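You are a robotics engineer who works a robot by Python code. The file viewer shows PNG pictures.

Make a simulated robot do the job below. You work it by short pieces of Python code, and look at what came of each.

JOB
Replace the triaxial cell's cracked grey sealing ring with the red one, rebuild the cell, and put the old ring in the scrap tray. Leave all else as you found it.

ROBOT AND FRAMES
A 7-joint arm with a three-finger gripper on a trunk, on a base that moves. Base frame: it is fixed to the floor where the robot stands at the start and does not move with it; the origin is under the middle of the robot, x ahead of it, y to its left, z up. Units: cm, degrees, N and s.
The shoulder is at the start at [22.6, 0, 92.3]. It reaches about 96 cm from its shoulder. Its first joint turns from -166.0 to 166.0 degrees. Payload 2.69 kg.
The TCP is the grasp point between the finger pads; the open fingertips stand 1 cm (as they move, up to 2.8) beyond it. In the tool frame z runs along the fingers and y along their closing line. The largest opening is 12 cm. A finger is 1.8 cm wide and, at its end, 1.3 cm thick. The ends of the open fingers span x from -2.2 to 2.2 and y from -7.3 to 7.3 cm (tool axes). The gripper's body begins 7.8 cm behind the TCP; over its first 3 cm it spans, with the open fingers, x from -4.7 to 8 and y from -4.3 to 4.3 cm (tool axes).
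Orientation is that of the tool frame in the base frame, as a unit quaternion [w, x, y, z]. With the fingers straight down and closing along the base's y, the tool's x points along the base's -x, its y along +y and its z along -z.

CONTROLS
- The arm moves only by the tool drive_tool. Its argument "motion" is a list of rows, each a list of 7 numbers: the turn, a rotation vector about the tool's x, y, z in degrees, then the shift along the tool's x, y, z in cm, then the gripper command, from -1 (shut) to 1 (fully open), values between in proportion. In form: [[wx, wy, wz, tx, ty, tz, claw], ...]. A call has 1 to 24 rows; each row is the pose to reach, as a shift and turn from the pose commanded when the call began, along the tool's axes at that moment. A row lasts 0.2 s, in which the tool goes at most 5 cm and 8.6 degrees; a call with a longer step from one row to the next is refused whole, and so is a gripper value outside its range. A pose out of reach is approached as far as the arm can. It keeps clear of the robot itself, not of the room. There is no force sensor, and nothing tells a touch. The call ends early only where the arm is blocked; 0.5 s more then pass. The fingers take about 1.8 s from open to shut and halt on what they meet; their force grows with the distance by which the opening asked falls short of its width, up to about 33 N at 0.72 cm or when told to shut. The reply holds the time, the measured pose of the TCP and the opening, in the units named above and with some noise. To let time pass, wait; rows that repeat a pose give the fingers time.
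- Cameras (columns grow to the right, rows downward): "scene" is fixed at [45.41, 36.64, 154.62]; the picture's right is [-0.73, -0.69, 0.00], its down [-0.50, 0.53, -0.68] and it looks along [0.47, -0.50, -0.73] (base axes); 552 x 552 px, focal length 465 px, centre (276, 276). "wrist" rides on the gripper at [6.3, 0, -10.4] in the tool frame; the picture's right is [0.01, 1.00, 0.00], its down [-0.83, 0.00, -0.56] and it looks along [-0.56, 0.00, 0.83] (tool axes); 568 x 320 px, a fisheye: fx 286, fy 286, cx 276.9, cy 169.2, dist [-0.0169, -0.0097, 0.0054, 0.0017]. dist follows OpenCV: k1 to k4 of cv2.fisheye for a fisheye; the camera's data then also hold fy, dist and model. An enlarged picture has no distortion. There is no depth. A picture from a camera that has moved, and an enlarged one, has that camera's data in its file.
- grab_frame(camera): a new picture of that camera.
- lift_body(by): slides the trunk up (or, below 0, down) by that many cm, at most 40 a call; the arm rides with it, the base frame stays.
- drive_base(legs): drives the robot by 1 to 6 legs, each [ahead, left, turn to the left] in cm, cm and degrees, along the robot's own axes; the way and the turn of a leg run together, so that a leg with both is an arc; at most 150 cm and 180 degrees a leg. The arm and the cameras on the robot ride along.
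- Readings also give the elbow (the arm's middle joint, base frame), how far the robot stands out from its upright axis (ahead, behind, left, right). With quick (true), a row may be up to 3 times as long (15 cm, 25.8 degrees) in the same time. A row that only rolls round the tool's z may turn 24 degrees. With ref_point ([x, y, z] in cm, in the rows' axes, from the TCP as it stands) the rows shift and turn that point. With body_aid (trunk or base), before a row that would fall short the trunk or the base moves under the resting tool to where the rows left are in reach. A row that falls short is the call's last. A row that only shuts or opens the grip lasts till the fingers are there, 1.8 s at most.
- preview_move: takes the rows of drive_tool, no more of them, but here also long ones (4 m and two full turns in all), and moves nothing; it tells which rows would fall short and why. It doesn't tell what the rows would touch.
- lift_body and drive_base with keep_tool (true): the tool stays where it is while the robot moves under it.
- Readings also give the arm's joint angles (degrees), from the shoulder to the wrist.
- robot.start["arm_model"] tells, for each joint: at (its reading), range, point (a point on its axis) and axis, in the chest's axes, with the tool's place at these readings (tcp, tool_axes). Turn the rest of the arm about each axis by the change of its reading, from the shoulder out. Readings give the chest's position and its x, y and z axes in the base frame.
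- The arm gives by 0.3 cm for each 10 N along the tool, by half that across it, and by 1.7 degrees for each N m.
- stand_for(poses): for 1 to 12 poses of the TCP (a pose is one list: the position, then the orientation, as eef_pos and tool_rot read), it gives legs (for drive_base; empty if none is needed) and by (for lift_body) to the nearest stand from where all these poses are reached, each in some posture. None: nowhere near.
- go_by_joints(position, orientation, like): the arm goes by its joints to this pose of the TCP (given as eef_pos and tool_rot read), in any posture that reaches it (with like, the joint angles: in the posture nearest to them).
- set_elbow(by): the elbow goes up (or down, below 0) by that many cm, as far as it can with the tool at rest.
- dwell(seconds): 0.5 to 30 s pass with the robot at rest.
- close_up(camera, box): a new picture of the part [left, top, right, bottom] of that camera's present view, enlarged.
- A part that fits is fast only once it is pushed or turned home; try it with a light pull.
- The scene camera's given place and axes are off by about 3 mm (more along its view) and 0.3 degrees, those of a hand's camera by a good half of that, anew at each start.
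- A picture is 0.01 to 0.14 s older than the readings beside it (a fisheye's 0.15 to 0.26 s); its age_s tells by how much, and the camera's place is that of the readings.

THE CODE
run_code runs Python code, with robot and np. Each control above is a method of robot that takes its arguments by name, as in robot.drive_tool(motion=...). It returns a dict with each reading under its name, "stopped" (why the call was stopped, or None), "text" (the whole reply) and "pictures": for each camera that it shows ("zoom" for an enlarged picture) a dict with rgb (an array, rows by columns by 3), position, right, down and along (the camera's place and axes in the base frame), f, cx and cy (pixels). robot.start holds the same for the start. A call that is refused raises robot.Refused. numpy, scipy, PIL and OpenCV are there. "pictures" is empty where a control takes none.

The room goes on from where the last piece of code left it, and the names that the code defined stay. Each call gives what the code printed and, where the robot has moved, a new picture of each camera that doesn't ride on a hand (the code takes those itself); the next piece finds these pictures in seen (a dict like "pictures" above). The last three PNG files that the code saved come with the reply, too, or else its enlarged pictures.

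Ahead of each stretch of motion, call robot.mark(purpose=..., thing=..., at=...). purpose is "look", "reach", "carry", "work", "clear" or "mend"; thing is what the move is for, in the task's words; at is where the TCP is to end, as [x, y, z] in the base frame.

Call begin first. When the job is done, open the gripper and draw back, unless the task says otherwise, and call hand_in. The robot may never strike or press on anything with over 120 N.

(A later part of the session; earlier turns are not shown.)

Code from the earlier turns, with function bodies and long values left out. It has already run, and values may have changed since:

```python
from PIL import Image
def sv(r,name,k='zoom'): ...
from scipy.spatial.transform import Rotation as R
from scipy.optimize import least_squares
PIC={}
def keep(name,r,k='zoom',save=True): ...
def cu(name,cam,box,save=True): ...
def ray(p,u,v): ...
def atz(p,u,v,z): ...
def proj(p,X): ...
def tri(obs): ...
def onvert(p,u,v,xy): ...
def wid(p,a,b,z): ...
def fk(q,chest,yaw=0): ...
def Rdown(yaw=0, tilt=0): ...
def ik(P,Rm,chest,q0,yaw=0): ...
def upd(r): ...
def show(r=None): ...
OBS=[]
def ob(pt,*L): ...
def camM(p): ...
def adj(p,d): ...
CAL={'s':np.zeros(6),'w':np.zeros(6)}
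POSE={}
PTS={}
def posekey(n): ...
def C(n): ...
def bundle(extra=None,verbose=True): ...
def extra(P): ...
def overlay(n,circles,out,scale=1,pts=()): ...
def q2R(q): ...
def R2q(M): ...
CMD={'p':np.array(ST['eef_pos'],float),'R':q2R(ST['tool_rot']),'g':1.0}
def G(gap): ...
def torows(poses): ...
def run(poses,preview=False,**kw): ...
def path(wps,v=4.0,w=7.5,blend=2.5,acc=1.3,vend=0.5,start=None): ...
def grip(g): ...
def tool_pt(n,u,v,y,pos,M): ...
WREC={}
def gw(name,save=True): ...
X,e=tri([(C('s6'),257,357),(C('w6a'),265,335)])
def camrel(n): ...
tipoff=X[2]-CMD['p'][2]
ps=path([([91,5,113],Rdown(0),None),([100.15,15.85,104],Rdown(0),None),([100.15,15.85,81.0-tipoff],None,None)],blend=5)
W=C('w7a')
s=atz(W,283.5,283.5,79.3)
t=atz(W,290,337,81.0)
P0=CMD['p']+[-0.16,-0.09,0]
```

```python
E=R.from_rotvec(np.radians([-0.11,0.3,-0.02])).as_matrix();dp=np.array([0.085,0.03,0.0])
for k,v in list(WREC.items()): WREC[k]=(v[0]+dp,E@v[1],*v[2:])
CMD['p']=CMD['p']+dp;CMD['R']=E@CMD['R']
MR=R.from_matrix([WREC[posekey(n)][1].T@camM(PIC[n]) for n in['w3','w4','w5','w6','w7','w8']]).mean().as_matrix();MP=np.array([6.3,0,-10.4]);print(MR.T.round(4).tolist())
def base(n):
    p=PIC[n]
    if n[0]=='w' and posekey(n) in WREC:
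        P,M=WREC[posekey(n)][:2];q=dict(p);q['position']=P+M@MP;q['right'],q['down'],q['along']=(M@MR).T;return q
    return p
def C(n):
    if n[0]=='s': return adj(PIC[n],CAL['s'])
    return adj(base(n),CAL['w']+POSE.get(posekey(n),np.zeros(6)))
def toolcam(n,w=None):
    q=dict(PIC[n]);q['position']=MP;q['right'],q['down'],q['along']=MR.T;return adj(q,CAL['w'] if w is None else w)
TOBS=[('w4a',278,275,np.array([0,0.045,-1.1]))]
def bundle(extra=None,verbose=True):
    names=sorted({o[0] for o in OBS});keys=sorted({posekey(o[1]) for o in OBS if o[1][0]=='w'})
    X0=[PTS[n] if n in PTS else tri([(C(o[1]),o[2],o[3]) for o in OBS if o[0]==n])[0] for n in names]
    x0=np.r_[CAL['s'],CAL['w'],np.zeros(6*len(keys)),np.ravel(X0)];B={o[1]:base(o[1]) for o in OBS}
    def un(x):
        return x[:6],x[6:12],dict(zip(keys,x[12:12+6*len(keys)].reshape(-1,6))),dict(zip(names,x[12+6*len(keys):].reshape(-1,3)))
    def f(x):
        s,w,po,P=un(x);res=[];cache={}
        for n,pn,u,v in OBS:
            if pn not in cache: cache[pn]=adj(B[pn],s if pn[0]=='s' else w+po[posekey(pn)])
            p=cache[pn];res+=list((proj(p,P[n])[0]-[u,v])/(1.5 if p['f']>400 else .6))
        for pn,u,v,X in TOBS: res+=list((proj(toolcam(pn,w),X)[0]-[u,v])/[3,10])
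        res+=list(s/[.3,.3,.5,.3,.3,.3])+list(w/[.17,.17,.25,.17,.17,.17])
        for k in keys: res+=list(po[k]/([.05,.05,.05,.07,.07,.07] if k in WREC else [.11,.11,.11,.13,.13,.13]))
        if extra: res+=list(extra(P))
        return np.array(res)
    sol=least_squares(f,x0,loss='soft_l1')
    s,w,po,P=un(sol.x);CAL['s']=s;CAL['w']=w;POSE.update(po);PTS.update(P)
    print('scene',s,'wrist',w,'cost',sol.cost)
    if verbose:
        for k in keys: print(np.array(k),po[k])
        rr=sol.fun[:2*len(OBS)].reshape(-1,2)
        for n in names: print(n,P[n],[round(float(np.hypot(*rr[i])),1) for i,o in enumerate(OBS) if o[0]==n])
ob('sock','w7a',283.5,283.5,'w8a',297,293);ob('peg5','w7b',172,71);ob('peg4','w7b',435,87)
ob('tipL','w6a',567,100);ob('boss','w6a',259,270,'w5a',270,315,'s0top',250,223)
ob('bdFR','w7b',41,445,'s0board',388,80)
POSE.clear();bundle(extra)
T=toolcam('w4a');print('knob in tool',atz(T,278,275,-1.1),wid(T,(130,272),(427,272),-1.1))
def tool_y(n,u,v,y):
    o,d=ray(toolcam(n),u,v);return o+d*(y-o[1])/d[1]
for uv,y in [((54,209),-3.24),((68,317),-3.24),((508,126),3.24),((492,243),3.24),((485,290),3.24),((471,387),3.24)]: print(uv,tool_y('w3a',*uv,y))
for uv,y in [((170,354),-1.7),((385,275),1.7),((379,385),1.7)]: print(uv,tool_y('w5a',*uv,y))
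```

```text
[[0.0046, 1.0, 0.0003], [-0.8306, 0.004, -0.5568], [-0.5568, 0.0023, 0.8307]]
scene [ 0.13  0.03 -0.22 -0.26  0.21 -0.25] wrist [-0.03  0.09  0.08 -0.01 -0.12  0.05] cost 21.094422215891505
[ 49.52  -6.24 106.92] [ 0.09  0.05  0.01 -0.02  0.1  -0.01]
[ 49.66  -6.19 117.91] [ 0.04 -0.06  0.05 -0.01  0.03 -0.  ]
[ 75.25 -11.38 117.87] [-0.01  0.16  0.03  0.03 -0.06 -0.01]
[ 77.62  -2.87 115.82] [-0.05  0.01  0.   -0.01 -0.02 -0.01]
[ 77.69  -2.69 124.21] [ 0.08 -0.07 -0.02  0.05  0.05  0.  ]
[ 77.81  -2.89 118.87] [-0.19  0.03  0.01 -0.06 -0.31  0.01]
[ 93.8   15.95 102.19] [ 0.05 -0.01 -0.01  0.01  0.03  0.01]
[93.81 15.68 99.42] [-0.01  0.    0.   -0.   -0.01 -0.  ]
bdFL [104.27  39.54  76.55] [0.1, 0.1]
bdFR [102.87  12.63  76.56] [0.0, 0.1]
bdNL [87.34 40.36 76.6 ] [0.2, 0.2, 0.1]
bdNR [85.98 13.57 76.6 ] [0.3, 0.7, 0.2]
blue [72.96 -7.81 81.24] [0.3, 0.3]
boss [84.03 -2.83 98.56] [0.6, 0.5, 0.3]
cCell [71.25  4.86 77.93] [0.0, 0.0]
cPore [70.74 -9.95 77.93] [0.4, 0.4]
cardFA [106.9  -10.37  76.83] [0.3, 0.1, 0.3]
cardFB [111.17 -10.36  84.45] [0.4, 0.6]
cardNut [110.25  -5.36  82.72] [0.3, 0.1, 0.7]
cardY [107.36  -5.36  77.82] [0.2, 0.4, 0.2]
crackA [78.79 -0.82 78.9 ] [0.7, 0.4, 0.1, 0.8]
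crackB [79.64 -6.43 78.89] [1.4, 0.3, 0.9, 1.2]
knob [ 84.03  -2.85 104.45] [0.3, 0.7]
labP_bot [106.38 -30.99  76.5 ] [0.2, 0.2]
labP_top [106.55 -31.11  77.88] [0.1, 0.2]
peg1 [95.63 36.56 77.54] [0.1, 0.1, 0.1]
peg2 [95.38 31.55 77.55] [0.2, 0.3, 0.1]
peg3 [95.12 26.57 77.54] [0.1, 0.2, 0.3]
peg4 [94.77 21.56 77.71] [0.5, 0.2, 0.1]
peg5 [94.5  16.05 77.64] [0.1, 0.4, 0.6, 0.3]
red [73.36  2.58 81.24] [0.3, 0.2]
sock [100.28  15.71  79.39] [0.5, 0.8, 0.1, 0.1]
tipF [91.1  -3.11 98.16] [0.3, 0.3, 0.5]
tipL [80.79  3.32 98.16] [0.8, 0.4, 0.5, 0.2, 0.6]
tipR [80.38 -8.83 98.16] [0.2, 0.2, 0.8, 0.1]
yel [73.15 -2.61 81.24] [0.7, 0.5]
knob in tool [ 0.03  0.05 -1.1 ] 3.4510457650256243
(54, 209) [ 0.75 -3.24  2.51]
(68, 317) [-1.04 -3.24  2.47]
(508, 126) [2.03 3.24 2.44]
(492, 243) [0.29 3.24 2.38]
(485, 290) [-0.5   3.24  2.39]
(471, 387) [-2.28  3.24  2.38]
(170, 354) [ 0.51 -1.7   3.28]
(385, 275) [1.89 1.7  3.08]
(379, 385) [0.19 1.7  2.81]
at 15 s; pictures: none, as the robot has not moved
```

```python
PSK=CMD['p']+[0,0,-1.5];print(PSK)
ps=path([(PSK,Rdown(0),None)],v=.8)
run(ps+[(PSK,Rdown(0),G(6.0))])
NL=PTS['tipL'].copy()
robot.mark(purpose='reach',thing='left nut',at=[float(NL[0]),float(NL[1]),99.3])
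ps=path([(PSK+[0,0,7.5],None,None),([91,11,103.5],Rdown(-15),None),([NL[0],NL[1],103.0],Rdown(-30),G(5.5))],blend=4)
print(len(ps),run(ps,preview=True)['text'])
run(ps)
gw('w9');cu('w9a','wrist',[225,55,335,165]);cu('s9','scene',[100,270,190,360])
```

```text
[100.08  15.79  87.55]
t 15.9 pos [99.92, 15.8, 87.62] err [-0.16  0.01  0.07] rot err [ 0.34 -0.11  0.  ] gap 5.95 q [-67.2, 96.0, 84.6, 89.4, 84.4, 95.5, 157.1] elbow [65.74, 26.5, 107.22]
11 every row is in reach
t 18.9 pos [80.71, 3.35, 102.97] err [-0.08  0.03 -0.03] rot err [ 0.41 -0.23  0.09] gap 5.57 q [-80.1, 105.0, 57.8, 122.7, 59.3, 107.1, 158.1] elbow [57.3, 27.88, 114.32]
at 19 s; pictures: scene, w9.png, w9a.png, s9.png
```

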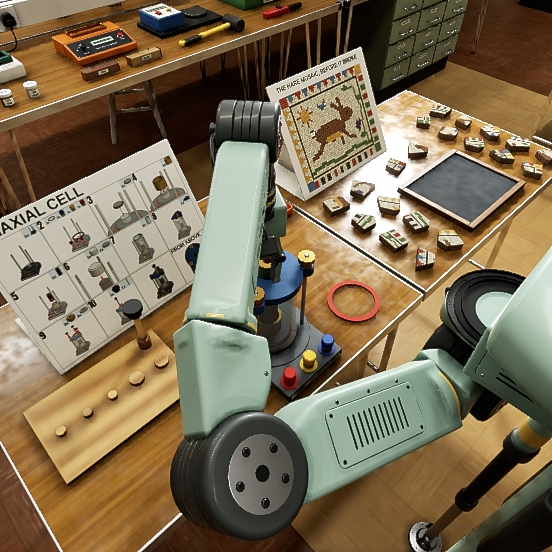

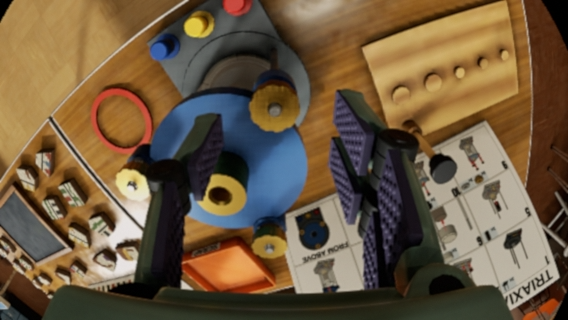

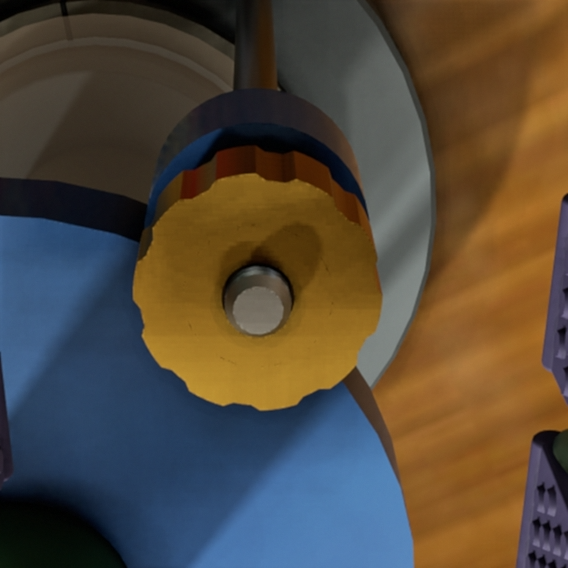

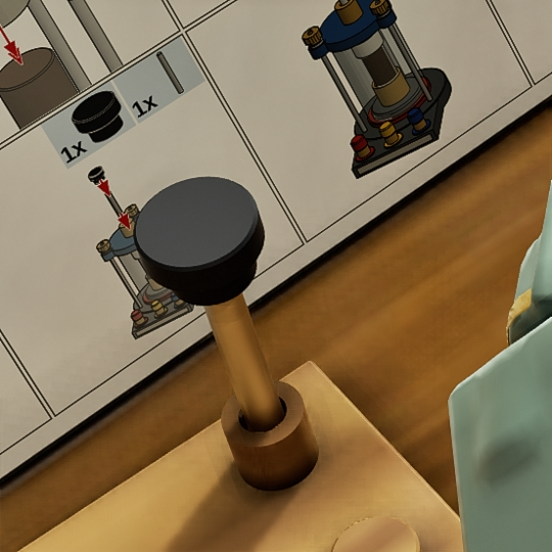

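```python
W=C('w9a');print(atz(W,259,311,98.16),atz(W,258,292,97.75),wid(W,(134,290),(382,290),97.75),wid(W,(223,300),(293,300),97.75),CMD['p'])
print(camrel('w9'), np.degrees(R.from_matrix(MR).as_rotvec()))
cu('w9b','wrist',[230,205,310,285]);cu('w9c','wrist',[95,140,175,220]);cu('w9d','wrist',[145,0,265,120])
```

```text
[80.81  3.15 98.16] [80.74  3.18 97.75] 2.9800362282953685 0.844755028636349 [ 80.79   3.32 103.  ]
(array([  6.34,  -0.24, -10.44]), array([-26.97, -26.03,  86.95])) [-26.54 -26.44  86.88]
at 19 s; pictures: w9b.png, w9c.png, w9d.png
```

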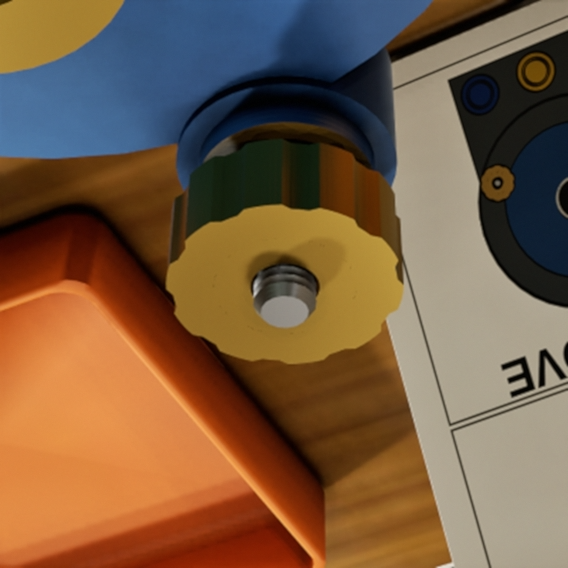

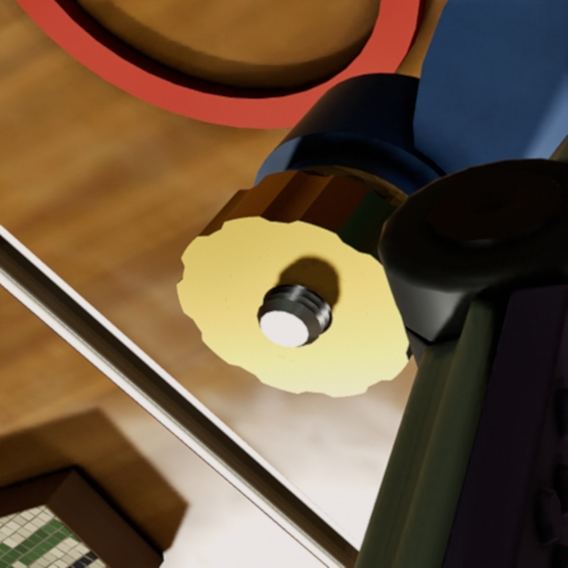

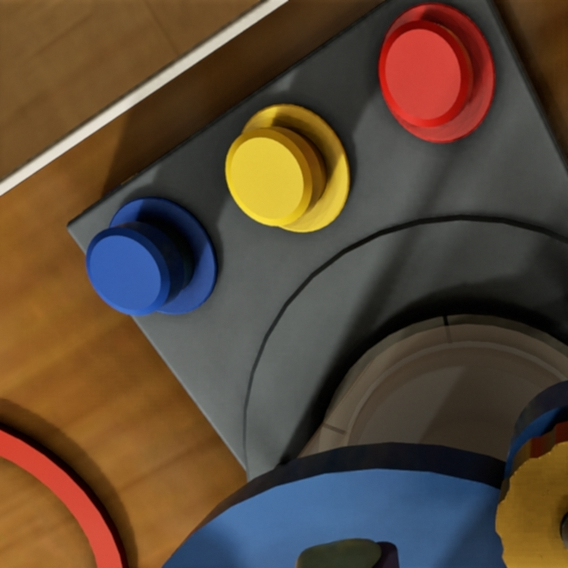

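```python
CAMR={}
def fitMR():
    global MR
    L=[]
    for n,p in PIC.items():
        if n[0]=='w' and posekey(n) in WREC: CAMR[posekey(n)]=(np.array(p['position']),camM(p))
    MR=R.from_matrix([WREC[k][3].T@CAMR[k][1] for k in CAMR]).mean().as_matrix()
fitMR();print(np.degrees(R.from_matrix(MR).as_rotvec()))
for k in CAMR: print(np.degrees(R.from_matrix(WREC[k][3]@WREC[k][1].T).as_rotvec()),np.degrees(R.from_matrix(CAMR[k][1]@MR.T@WREC[k][1].T).as_rotvec()),WREC[k][2]-WREC[k][0],CAMR[k][0]-CAMR[k][1]@MR.T@MP-WREC[k][0])
def toolpose(n):
    k=posekey(n);P,M,Pr,Mr=WREC[k][:4];Mc=camM(PIC[n])@MR.T
    Mb=R.from_matrix([M,Mr,Mc]).mean([.2,.4,.4]).as_matrix()
    return .45*P+.3*Pr+.25*(np.array(PIC[n]['position'])-Mb@MP),Mb
def base(n):
    p=PIC[n]
    if n[0]=='w' and posekey(n) in WREC:
        P,M=toolpose(n);q=dict(p);q['position']=P+M@MP;q['right'],q['down'],q['along']=(M@MR).T;return q
    return p
ob('tipL','w9a',259,311);ob('tipF','w9b',285,311);ob('tipR','w9c',285,328)
ob('blue','w9d',124,272);ob('yel','w9d',267,177);ob('red','w9d',421,74);ob('cPore','w9d',68,228);ob('crackA','w9d',445,316);ob('cardNut','w9b',None,None) if False else None
POSE.clear();bundle(extra)
print(toolpose('w9'))
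```

```text
[-26.55 -26.44  86.88]
[-0.12 -0.07 -0.09] [-0.18  0.02 -0.22] [ 0.01 -0.06  0.07] [ 0.12 -0.16  0.04]
[0.22 0.04 0.02] [-0.02  0.06  0.07] [ 0.12 -0.08  0.01] [ 0.2  -0.3   0.08]
[-0.12 -0.19  0.02] [-0.05 -0.15 -0.03] [-0.09 -0.1   0.14] [-0.07 -0.24  0.1 ]
[-0.   -0.07  0.02] [0.07 0.01 0.06] [-0.02  0.08  0.07] [-0.03 -0.02  0.08]
[-0.    0.16  0.02] [0.07 0.01 0.12] [-0.14  0.15  0.01] [-0.19  0.07 -0.1 ]
[-0.    0.16  0.02] [0.05 0.09 0.01] [ 0.05  0.02 -0.16] [-0.04 -0.12 -0.08]
[ 0.41 -0.23  0.09] [ 0.44 -0.26  0.08] [-0.08  0.03 -0.03] [-0.11 -0.1   0.04]
scene [ 0.25 -0.07 -0.37 -0.32  0.21 -0.28] wrist [-0.05  0.03 -0.06 -0.04 -0.02  0.03] cost 22.56128261773484
[ 49.52  -6.24 106.92] [ 0.1   0.07 -0.02 -0.03  0.08 -0.02]
[ 49.66  -6.19 117.91] [ 0.   -0.04  0.04 -0.01  0.02 -0.  ]
[ 75.18   6.28 113.44] [ 0.03 -0.01 -0.02 -0.06  0.06  0.02]
[ 75.25 -11.38 117.87] [-0.02  0.17  0.05  0.08 -0.08  0.01]
[ 77.62  -2.87 115.82] [-0.02  0.02  0.   -0.01 -0.01 -0.  ]
[ 77.69  -2.69 124.21] [ 0.02 -0.08 -0.02  0.05  0.02  0.  ]
[ 77.81  -2.89 118.87] [-0.2   0.    0.02  0.01 -0.16 -0.01]
[ 93.8   15.95 102.19] [ 0.    0.01  0.   -0.01 -0.    0.  ]
[93.81 15.68 99.42] [ 0.   -0.02 -0.    0.01  0.    0.  ]
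bdFL [104.08  39.53  76.71] [0.3, 0.3]
bdFR [102.63  12.68  76.79] [0.0, 0.1]
bdNL [87.17 40.35 76.77] [0.2, 0.3, 0.3]
bdNR [85.82 13.57 76.76] [0.3, 0.9, 0.3]
blue [72.71 -7.76 81.54] [0.6, 0.9, 0.8]
boss [83.9  -2.87 98.66] [0.3, 0.3, 0.2]
cCell [71.07  4.87 78.13] [0.2, 0.1]
cPore [70.58 -9.92 78.13] [0.3, 0.8, 0.4]
cardFA [106.67 -10.33  77.01] [0.3, 0.1, 0.4]
cardFB [110.95 -10.33  84.6 ] [0.3, 0.4]
cardNut [110.04  -5.33  82.88] [0.2, 0.2, 0.6]
cardY [107.14  -5.34  77.99] [0.2, 0.4, 0.1]
crackA [78.64 -0.81 79.06] [1.0, 0.9, 0.4, 0.7, 0.1]
crackB [79.49 -6.42 79.05] [0.8, 0.8, 1.1, 1.1]
knob [ 83.88  -2.87 104.58] [0.3, 0.6]
labP_bot [106.06 -30.82  76.8 ] [0.1, 0.2]
labP_top [106.23 -30.94  78.18] [0.1, 0.2]
peg1 [95.45 36.55 77.7 ] [0.1, 0.1, 0.2]
peg2 [95.2  31.54 77.7 ] [0.2, 0.2, 0.1]
peg3 [94.94 26.56 77.7 ] [0.1, 0.2, 0.3]
peg4 [94.57 21.55 77.89] [0.2, 0.2, 0.0]
peg5 [94.31 16.05 77.82] [0.0, 0.4, 0.3, 0.2]
red [73.08  2.6  81.54] [0.4, 1.5, 0.7]
sock [100.06  15.73  79.59] [0.4, 0.8, 0.2, 0.1]
tipF [90.94 -3.13 98.27] [0.3, 0.7, 0.3, 0.7]
tipL [80.66  3.29 98.29] [1.2, 0.5, 0.2, 0.5, 0.4, 1.3]
tipR [80.25 -8.83 98.29] [0.3, 0.4, 0.7, 0.2, 0.2]
yel [72.89 -2.56 81.54] [1.0, 1.0, 0.4]
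(array([ 80.74,   3.3 , 103.  ]), array([[-0.87,  0.5 ,  0.  ],
       [ 0.5 ,  0.87,  0.01],
       [ 0.  ,  0.01, -1.  ]]))
at 19 s; pictures: none, as the robot has not moved
```

```python
MP=np.array([6.3,0,-10.4])
def hold(ps,n=1): return ps+[ps[-1]]*n
PN=np.array([80.72,3.30,99.45])
run(hold(path([(PN,None,G(4.4))],v=2)))
gw('w10',False);cu('w10a','wrist',[215,75,345,205])
```

```text
t 19.9 pos [80.51, 3.37, 99.47] err [-0.21  0.07  0.02] rot err [ 0.3  -0.2   0.09] gap 4.45 q [-80.7, 101.9, 61.2, 126.5, 62.8, 105.0, 157.3] elbow [57.08, 28.66, 112.42]
at 20 s; pictures: scene, w10a.png
```

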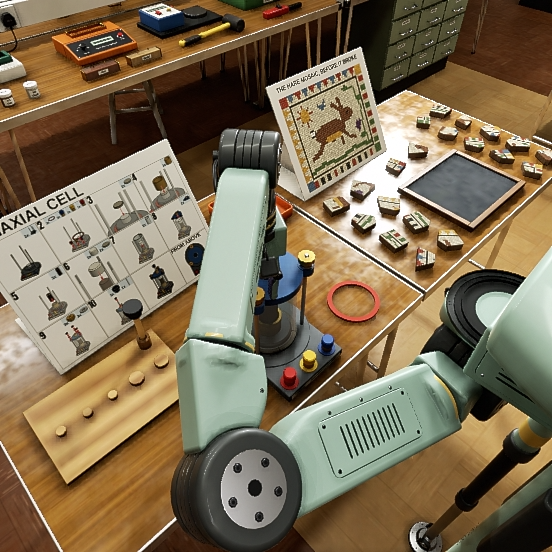

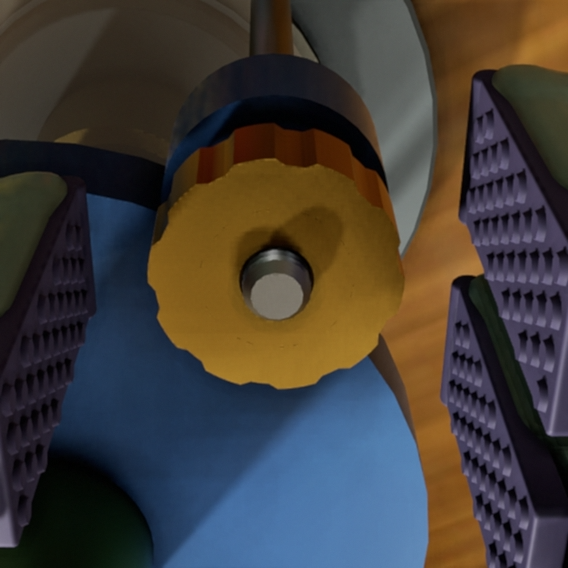

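```python
T=toolcam('w10a')
for z in (1.5,1.6,1.7): print(z,atz(T,277,276,z),wid(T,(148,275),(404,275),z),atz(T,277,297,z-.42))
for uv,y in [((85,181),-2.22),((95,315),-2.22),((473,75),2.22),((459,217),2.22),((452,281),2.22),((441,401),2.22)]: print(uv,tool_y('w10a',*uv,y))
```

```text
1.5 [0.17 0.06 1.5 ] 2.903610288747422 [0.12 0.06 1.08]
1.6 [0.11 0.06 1.6 ] 2.9278791899296355 [0.07 0.06 1.18]
1.7 [0.06 0.06 1.7 ] 2.9521480911118485 [0.01 0.06 1.28]
(85, 181) [ 0.81 -2.22  2.69]
(95, 315) [-0.93 -2.22  2.54]
(473, 75) [2.17 2.22 2.45]
(459, 217) [0.48 2.22 2.43]
(452, 281) [-0.39  2.22  2.47]
(441, 401) [-2.1   2.22  2.38]
at 20 s; pictures: none, as the robot has not moved
```

```python
PN=PN+np.array([-0.03,0.06,-0.2])
run([(PN,CMD['R'],G(3.6)),(PN,CMD['R'],G(2.0))])
gw('w11',False);cu('w11a','wrist',[215,75,345,205])
YAW=-30
def roll(y0,y1,p0,p1=None,step=22,g=None):
    n=int(np.ceil(abs(y1-y0)/step+1));p1=p0 if p1 is None else p1
    w=np.ones(n);w[0]=w[-1]=.5;u=np.cumsum(w)/w.sum()
    return [(np.array(p0)+(np.array(p1)-p0)*a,Rdown(y0+(y1-y0)*a),CMD['g'] if g is None else g) for a in u]
robot.mark(purpose='work',thing='left nut: unscrew',at=[float(v) for v in PN])
run(hold(roll(-30,60,PN,step=16)))
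gw('w12');cu('w12a','wrist',[215,75,345,205]);cu('s12','scene',[222,250,322,350],False)
```

```text
t 21.2 pos [80.51, 3.32, 99.21] err [-0.18 -0.04 -0.04] rot err [ 0.3 -0.2  0.2] gap 2.87 q [-80.7, 101.7, 61.4, 126.7, 63.0, 104.8, 157.1] elbow [57.16, 28.92, 112.02]
t 23.0 pos [80.65, 3.45, 99.29] err [-0.04  0.09  0.04] rot err [ 0.37 -0.18  0.41] gap 2.86 q [-85.8, 112.0, 65.7, 126.5, 58.5, 95.0, 72.7] elbow [54.31, 27.17, 117.81]
at 23 s; pictures: scene, w11a.png, w12.png, w12a.png
```

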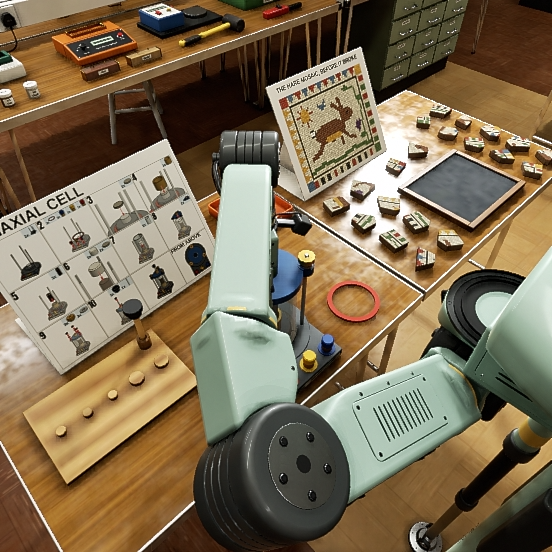

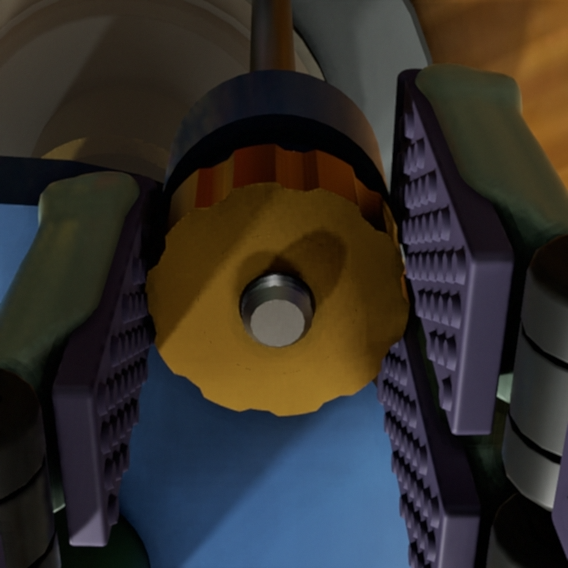

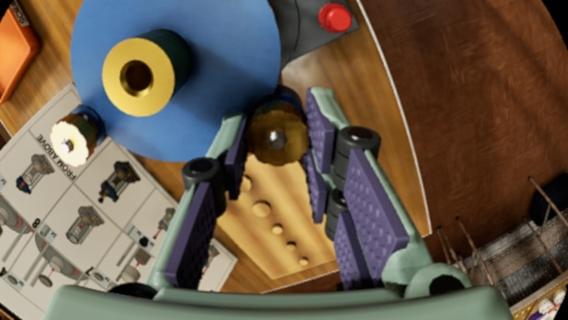

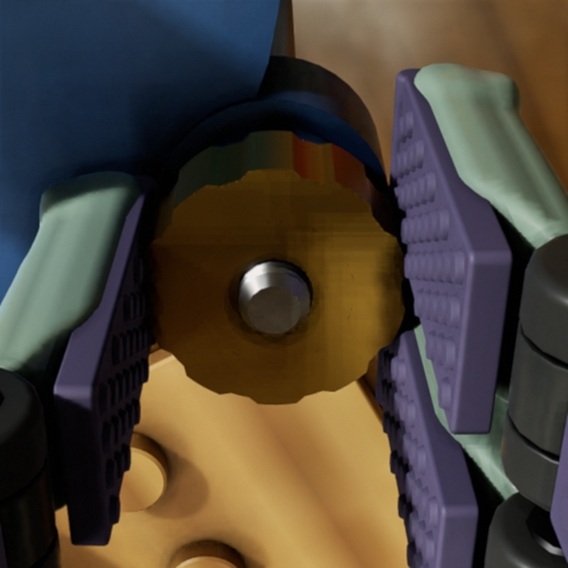

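```python
cu('w12b','wrist',[247,110,307,170],False)
PN1=PN+[-0.06,-0.10,0.0]
run(hold(roll(60,165,PN1,PN1+[0,0,0.25],step=18)))
gw('w13');cu('w13a','wrist',[215,75,345,205]);cu('w13b','wrist',[247,110,307,170],False)
Image.fromarray(np.hstack([PIC['w12b']['rgb'],PIC['w13b']['rgb']])).save('cmp.png')
```

```text
t 24.8 pos [80.52, 3.39, 99.31] err [-0.11  0.13 -0.19] rot err [0.14 0.21 0.3 ] gap 2.86 q [-86.1, 112.2, 65.8, 126.5, 57.9, 94.7, -32.0] elbow [53.79, 27.22, 118.38]
at 25 s; pictures: scene, w13.png, w13a.png, cmp.png
```

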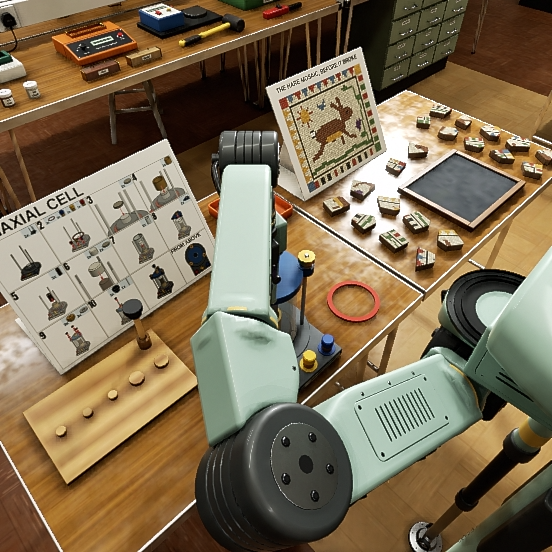

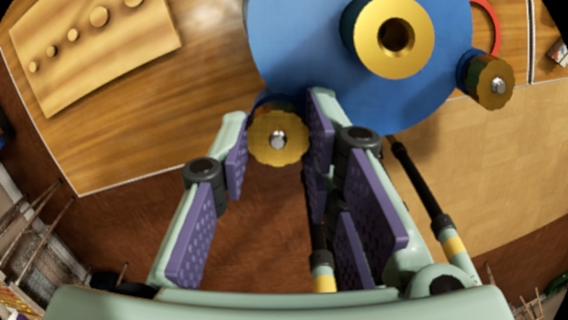

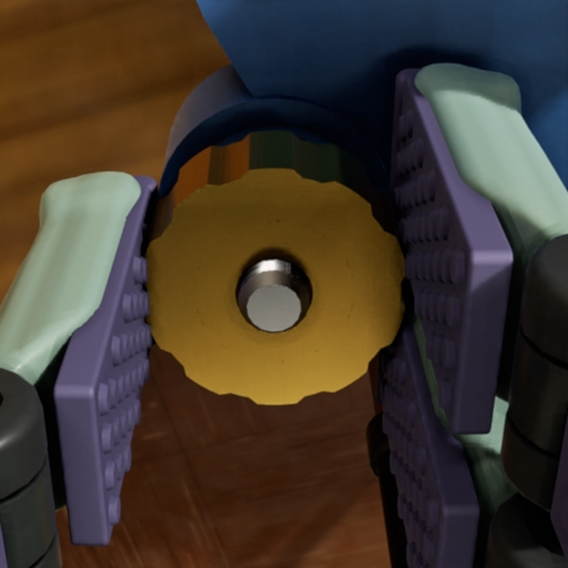

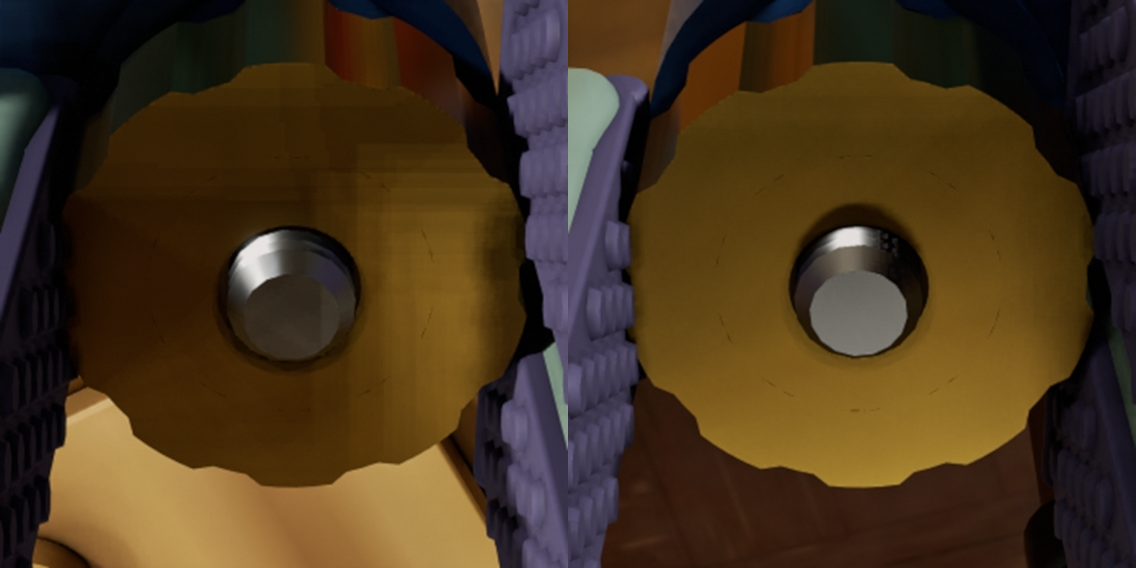

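```python
PN2=CMD['p'].copy()
run(hold(roll(165,298,PN2,PN2+[0,0,0.08],step=22)))
gw('w14');cu('w14b','wrist',[247,110,307,170],False)
Image.fromarray(np.hstack([PIC['w13b']['rgb'],PIC['w14b']['rgb']])).save('cmp.png')
```

```text
t 26.8 pos [80.57, 3.28, 99.34] err [-0.06  0.02 -0.24] rot err [0.   0.   0.25] gap 2.86 q [-86.0, 112.2, 65.5, 126.3, 57.7, 94.9, -165.3] elbow [53.92, 27.2, 118.2]
at 27 s; pictures: scene, w14.png, cmp.png
```

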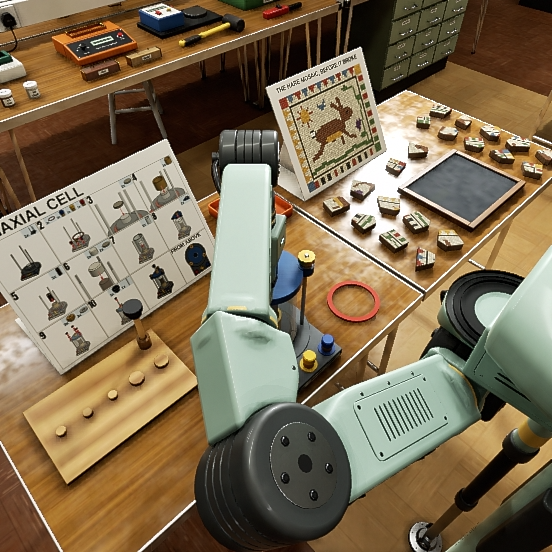

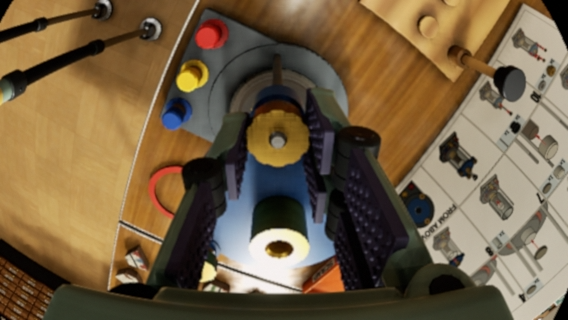

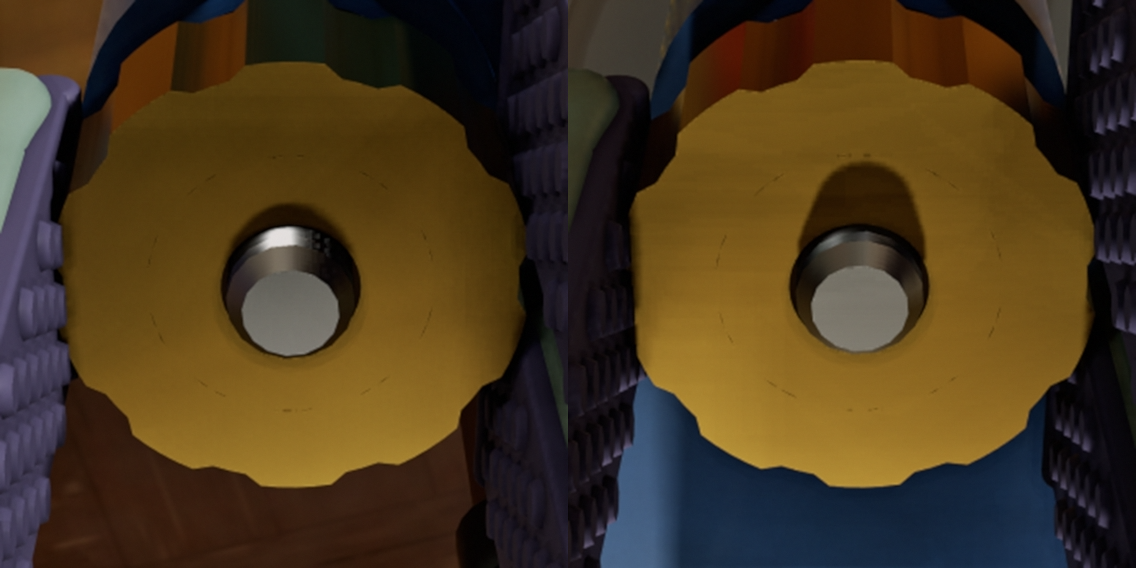

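```python
PNb=np.array([80.63,3.30,99.36])
ps=[(PNb,Rdown(298),G(4.2))]+roll(298,-42,PNb,step=23.5,g=G(4.2))
run(ps+[(PNb,Rdown(-42),G(2.0))])
gw('w15',False);cu('w15b','wrist',[247,110,307,170],False)
run(hold(roll(-42,80,PNb,PNb+[0,0,0.3],step=23)))
gw('w16',False);cu('w16b','wrist',[247,110,307,170],False)
Image.fromarray(np.hstack([PIC['w15b']['rgb'],PIC['w16b']['rgb']])).save('cmp.png')
```

```text
t 31.7 pos [80.58, 3.26, 99.26] err [-0.05 -0.04 -0.1 ] rot err [ 0.02 -0.26  0.16] gap 2.86 q [-80.4, 100.7, 60.6, 126.6, 63.2, 105.9, 168.7] elbow [57.21, 28.84, 111.42]
t 33.5 pos [80.63, 3.09, 99.39] err [ 0.   -0.21 -0.27] rot err [0.01 0.16 0.18] gap 2.86 q [-85.8, 111.9, 65.6, 126.4, 58.0, 95.0, 52.7] elbow [54.0, 26.97, 118.05]
at 33 s; pictures: scene, cmp.png
```

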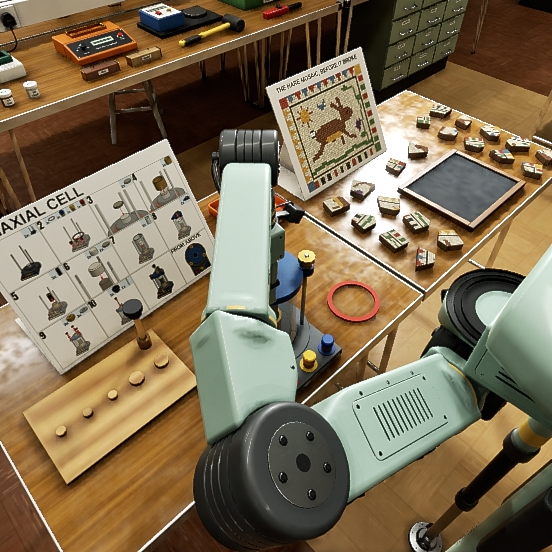

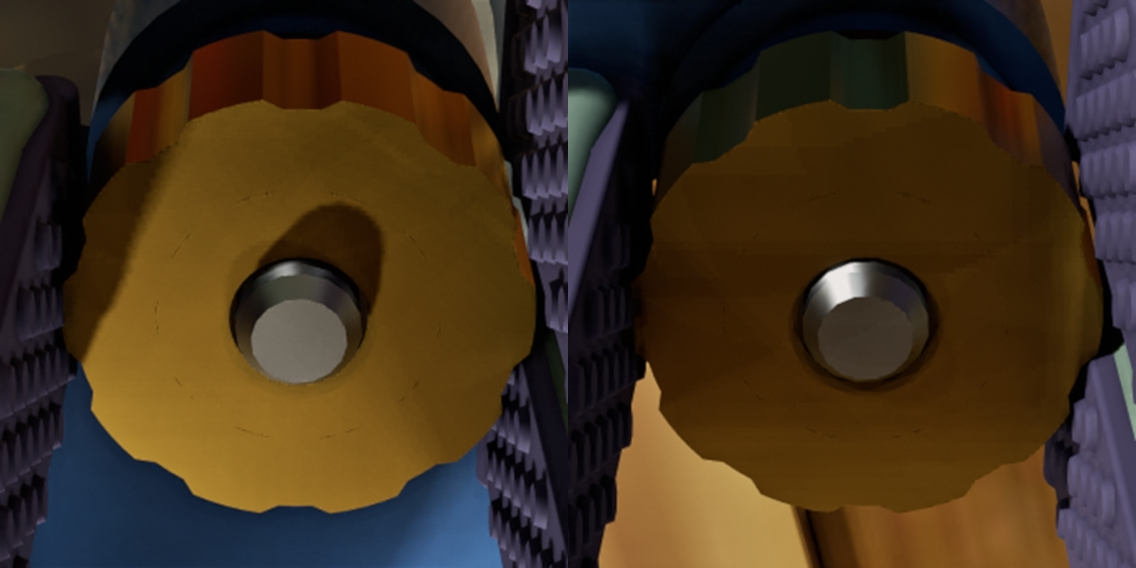

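```python
P1=CMD['p'].copy()
r=run(hold(roll(80,190,P1,P1+[0,0,0.04],step=23)))
gw('w17',False);cu('w17b','wrist',[247,110,307,170],False)
if r['eef_pos'][2]-CMD['p'][2]<-0.12:
    P1=CMD['p'].copy();r=run(hold(roll(190,300,P1,P1+[0,0,0.04],step=23)))
gw('w18',False);cu('w18b','wrist',[247,110,307,170],False)
Image.fromarray(np.hstack([PIC['w17b']['rgb'],PIC['w18b']['rgb']])).save('cmp.png')
```

```text
t 35.0 pos [80.61, 3.36, 99.44] err [-0.02  0.06 -0.26] rot err [ 0.14 -0.33  0.1 ] gap 2.86 q [-85.5, 110.6, 65.2, 126.8, 59.2, 95.8, -57.8] elbow [54.31, 27.57, 117.6]
t 36.5 pos [80.54, 3.37, 99.43] err [-0.09  0.07 -0.31] rot err [ 0.14 -0.21  0.25] gap 2.86 q [-86.5, 112.7, 65.7, 126.7, 57.7, 94.3, -166.8] elbow [53.66, 27.23, 118.63]
at 36 s; pictures: scene, cmp.png
```

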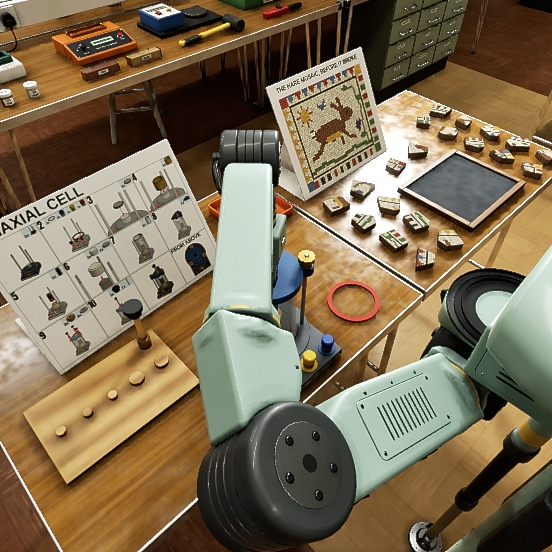

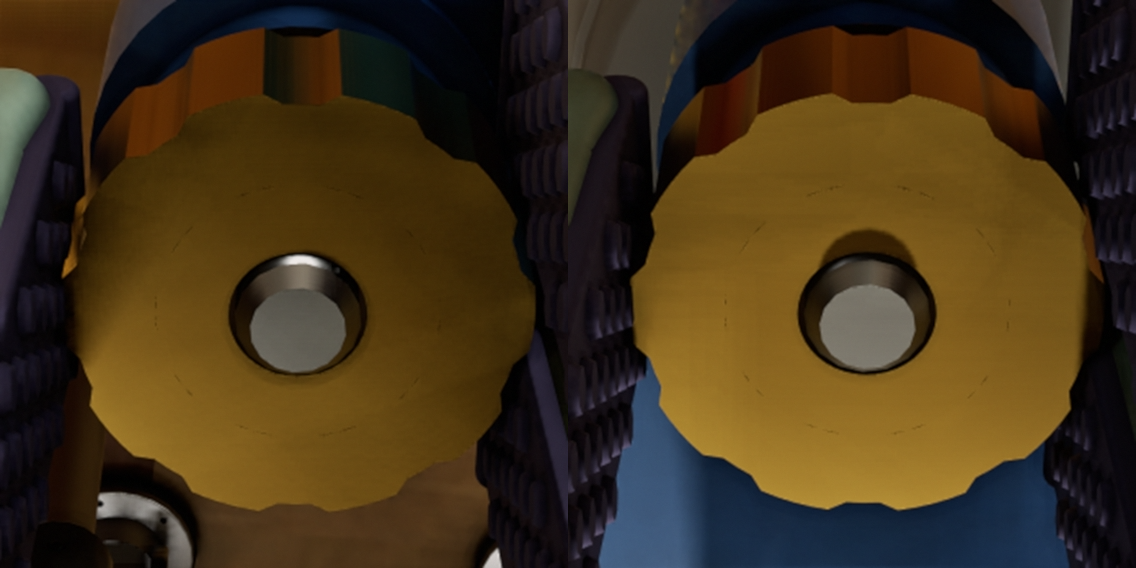

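```python
TURN=670
PNb=np.array([80.60,3.32,99.47])
ps=[(PNb,Rdown(300),G(4.2))]+roll(300,-42,PNb,step=23.5,g=G(4.2))
run(ps+[(PNb,Rdown(-42),G(2.0))])
y=-42;P1=PNb.copy();ims=[]
for k,(y1,dz) in enumerate([(72,.3),(186,.04),(300,.04)]):
    r=run(hold(roll(y,y1,P1,P1+[0,0,dz],step=23)));P1=CMD['p'].copy();TURN+=y1-y;y=y1
    gw('w19',False);ims.append(cu('w19b','wrist',[247,110,307,170],False)['rgb'])
    if r['eef_pos'][2]-CMD['p'][2]>-0.12: break
print(TURN,y)
Image.fromarray(np.hstack(ims)).save('cmp.png')
```

```text
t 41.1 pos [80.55, 3.39, 99.45] err [-0.05  0.07 -0.02] rot err [ 0.2  -0.44 -0.09] gap 2.83 q [-80.2, 100.5, 60.5, 126.7, 63.4, 106.1, 168.8] elbow [57.35, 29.02, 111.21]
t 42.7 pos [80.58, 3.25, 99.51] err [-0.02 -0.07 -0.26] rot err [0.21 0.29 0.18] gap 2.83 q [-85.8, 112.1, 65.1, 126.1, 57.6, 95.5, 60.8] elbow [54.05, 27.18, 117.95]
t 44.2 pos [80.75, 3.3, 99.52] err [ 0.15 -0.02 -0.29] rot err [ 0.01 -0.23  0.19] gap 2.83 q [-85.8, 111.5, 64.8, 126.1, 58.1, 95.7, -53.3] elbow [54.14, 27.58, 117.7]
t 45.7 pos [80.65, 3.47, 99.52] err [ 0.05  0.15 -0.33] rot err [ 0.35 -0.07  0.41] gap 2.83 q [-86.2, 112.4, 65.5, 126.5, 57.9, 94.9, -167.2] elbow [53.78, 27.02, 118.44]
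1012 300
at 46 s; pictures: scene, cmp.png
```

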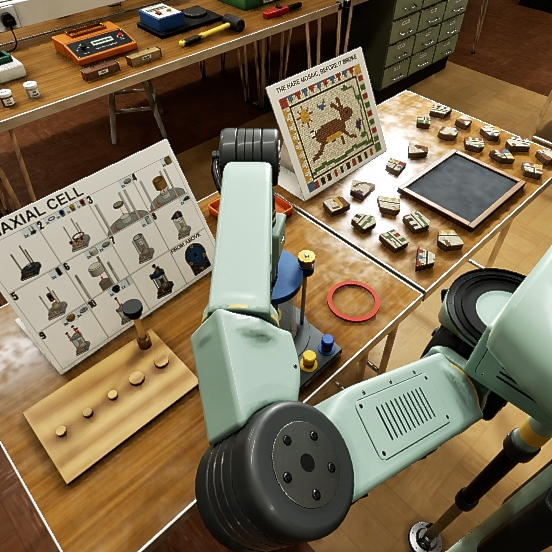

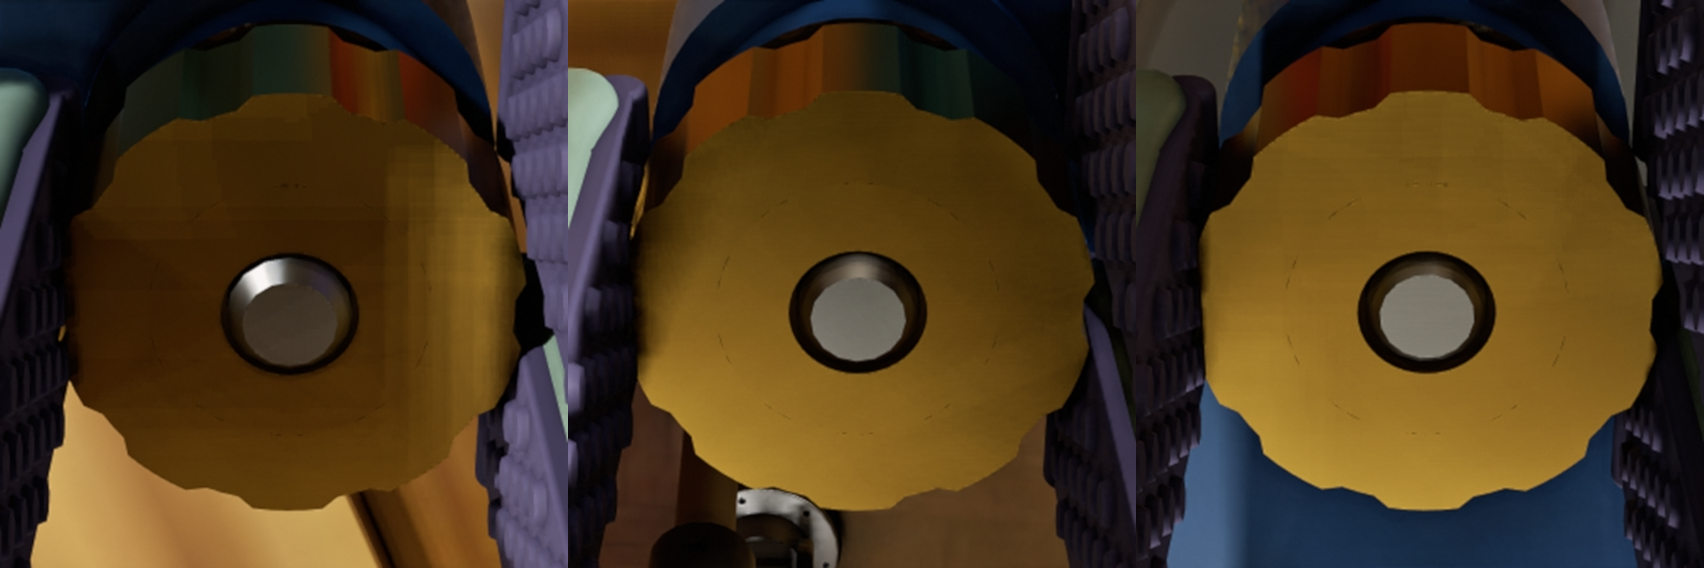

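```python
def regrip(Pz,y0,y1):
    ps=[(Pz,Rdown(y0),G(4.2))]+roll(y0,y1,Pz,step=23.5,g=G(4.2))
    return run(ps+[(Pz,Rdown(y1),G(2.0))])
PNb=np.array([80.62,3.32,99.58])
regrip(PNb,300,-42)
y=-42;P1=PNb.copy();ims=[]
for k,(y1,dz) in enumerate([(95,.32),(300,.07)]):
    r=run(hold(roll(y,y1,P1,P1+[0,0,dz],step=23)));P1=CMD['p'].copy();TURN+=y1-y;y=y1
    gw('w19',False);ims.append(cu('w19b','wrist',[247,110,307,170],False)['rgb'])
    if r['eef_pos'][2]-CMD['p'][2]>-0.12: break
print(TURN,y)
Image.fromarray(np.hstack(ims)).save('cmp.png')
```

```text
t 50.4 pos [80.43, 3.38, 99.51] err [-0.19  0.06 -0.07] rot err [ 0.11 -0.04  0.16] gap 2.9 q [-79.7, 99.5, 60.1, 126.6, 63.7, 107.2, 168.2] elbow [57.7, 28.51, 110.77]
t 52.4 pos [80.64, 3.16, 99.53] err [ 0.02 -0.16 -0.37] rot err [-0.08 -0.08  0.35] gap 2.9 q [-85.3, 110.9, 65.0, 126.3, 58.4, 96.0, 37.1] elbow [54.63, 27.27, 117.27]
t 54.7 pos [80.53, 3.29, 99.54] err [-0.09 -0.03 -0.43] rot err [ 0.14 -0.21  0.25] gap 2.88 q [-86.4, 112.2, 65.2, 126.6, 57.9, 94.9, -167.1] elbow [53.48, 27.63, 118.17]
1354 300
at 55 s; pictures: scene, cmp.png
```

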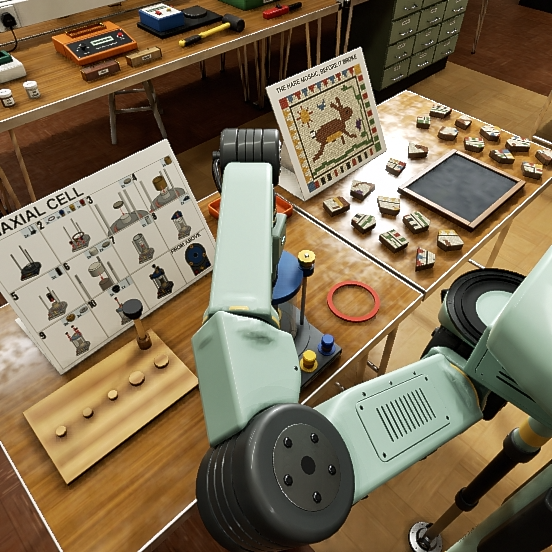

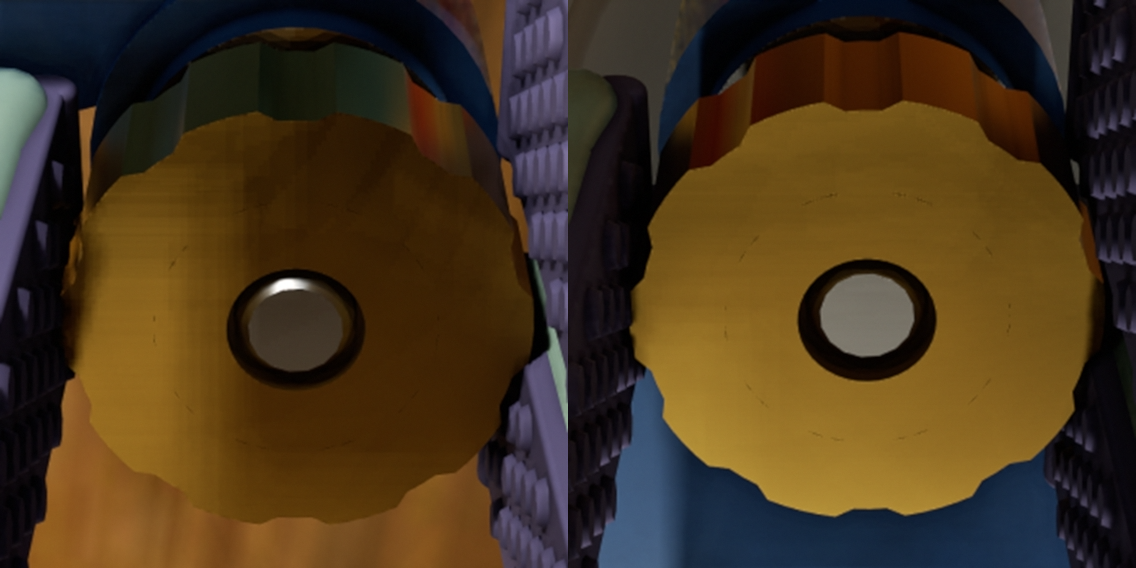

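```python
import time; t0=time.time()
def zn(turn): return 99.2+0.125*turn/360
ims=[]
for k in range(3):
    Pz=np.array([80.62,3.32,zn(TURN)])
    regrip(Pz,300,-42)
    ps=roll(-42,300,Pz+[0,0,0.05],Pz+[0,0,0.12+0.26],step=23.5)
    r=run(hold(ps));TURN+=342
    gw('w19',False);ims.append(cu('w19b','wrist',[247,100,307,160],False)['rgb'])
    if r['eef_pos'][2]-CMD['p'][2]>-0.12: break
print(TURN,time.time()-t0)
Image.fromarray(np.hstack(ims)).save('cmp.png')
```

```text
t 59.4 pos [80.61, 3.37, 99.8] err [-0.01  0.05  0.13] rot err [0.19 0.17 0.06] gap 2.88 q [-79.1, 99.7, 59.8, 126.0, 63.4, 107.8, 168.1] elbow [58.09, 28.57, 110.85]
t 63.3 pos [80.55, 3.29, 99.86] err [-0.07 -0.03 -0.19] rot err [ 0.2  -0.11  0.16] gap 2.88 q [-85.7, 111.6, 64.4, 126.0, 57.8, 96.3, -167.4] elbow [54.1, 27.5, 117.66]
t 68.2 pos [80.38, 3.3, 99.85] err [-0.24 -0.02  0.06] rot err [-0.04 -0.11 -0.2 ] gap 2.88 q [-80.9, 102.0, 60.8, 126.3, 62.4, 105.1, 169.7] elbow [56.9, 28.59, 112.34]
t 71.9 pos [80.5, 3.25, 100.16] err [-0.12 -0.07 -0.01] rot err [ 0.2  -0.11 -0.  ] gap 2.88 q [-86.0, 112.4, 64.7, 125.8, 57.2, 95.7, -166.7] elbow [53.62, 27.15, 118.4]
2038 47.91856932640076
at 72 s; pictures: scene, cmp.png
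```

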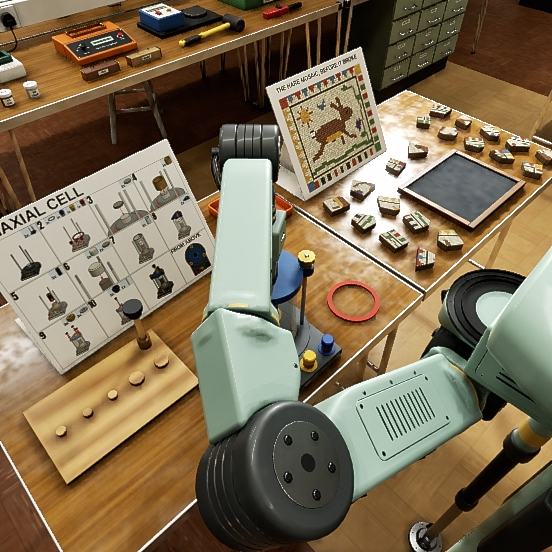

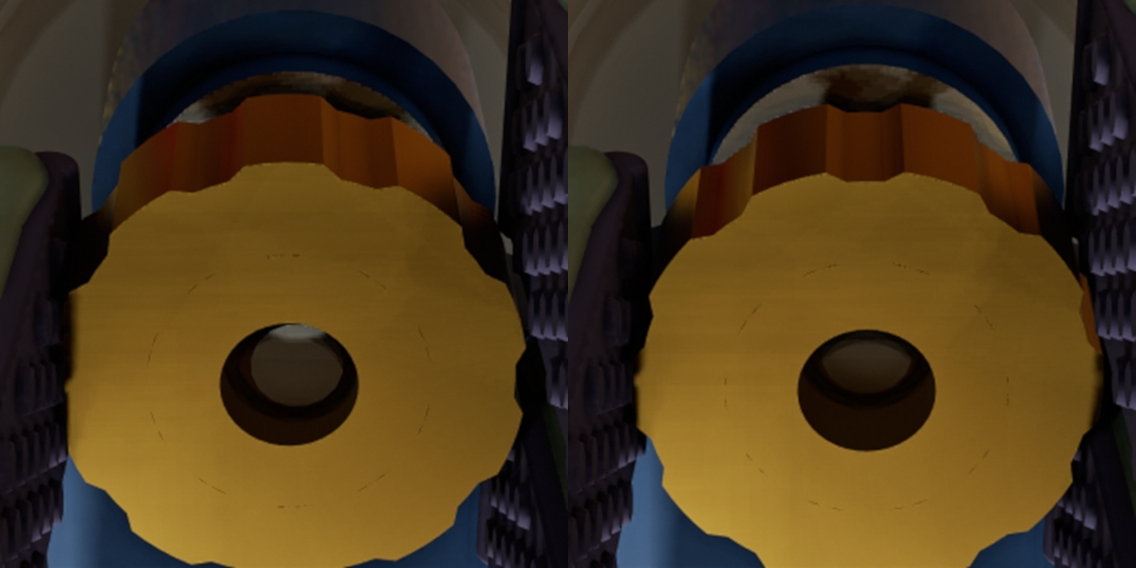

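```python
cu('w19a','wrist',[215,55,345,185],False)
P1=CMD['p'].copy()
run(hold(path([(P1+[0,0,0.45],None,None)],v=.5)))
gw('w20',False);cu('w20b','wrist',[247,100,307,160],False)
Image.fromarray(np.hstack([PIC['w19b']['rgb'],PIC['w20b']['rgb']])).save('cmp.png')
```

```text
t 72.5 pos [80.49, 3.41, 100.69] err [-0.13  0.09  0.07] rot err [ 0.2  -0.11 -0.1 ] gap 2.88 q [-85.6, 111.7, 63.9, 125.4, 57.3, 96.9, -167.0] elbow [54.46, 27.43, 117.75]
at 73 s; pictures: scene, cmp.png
```

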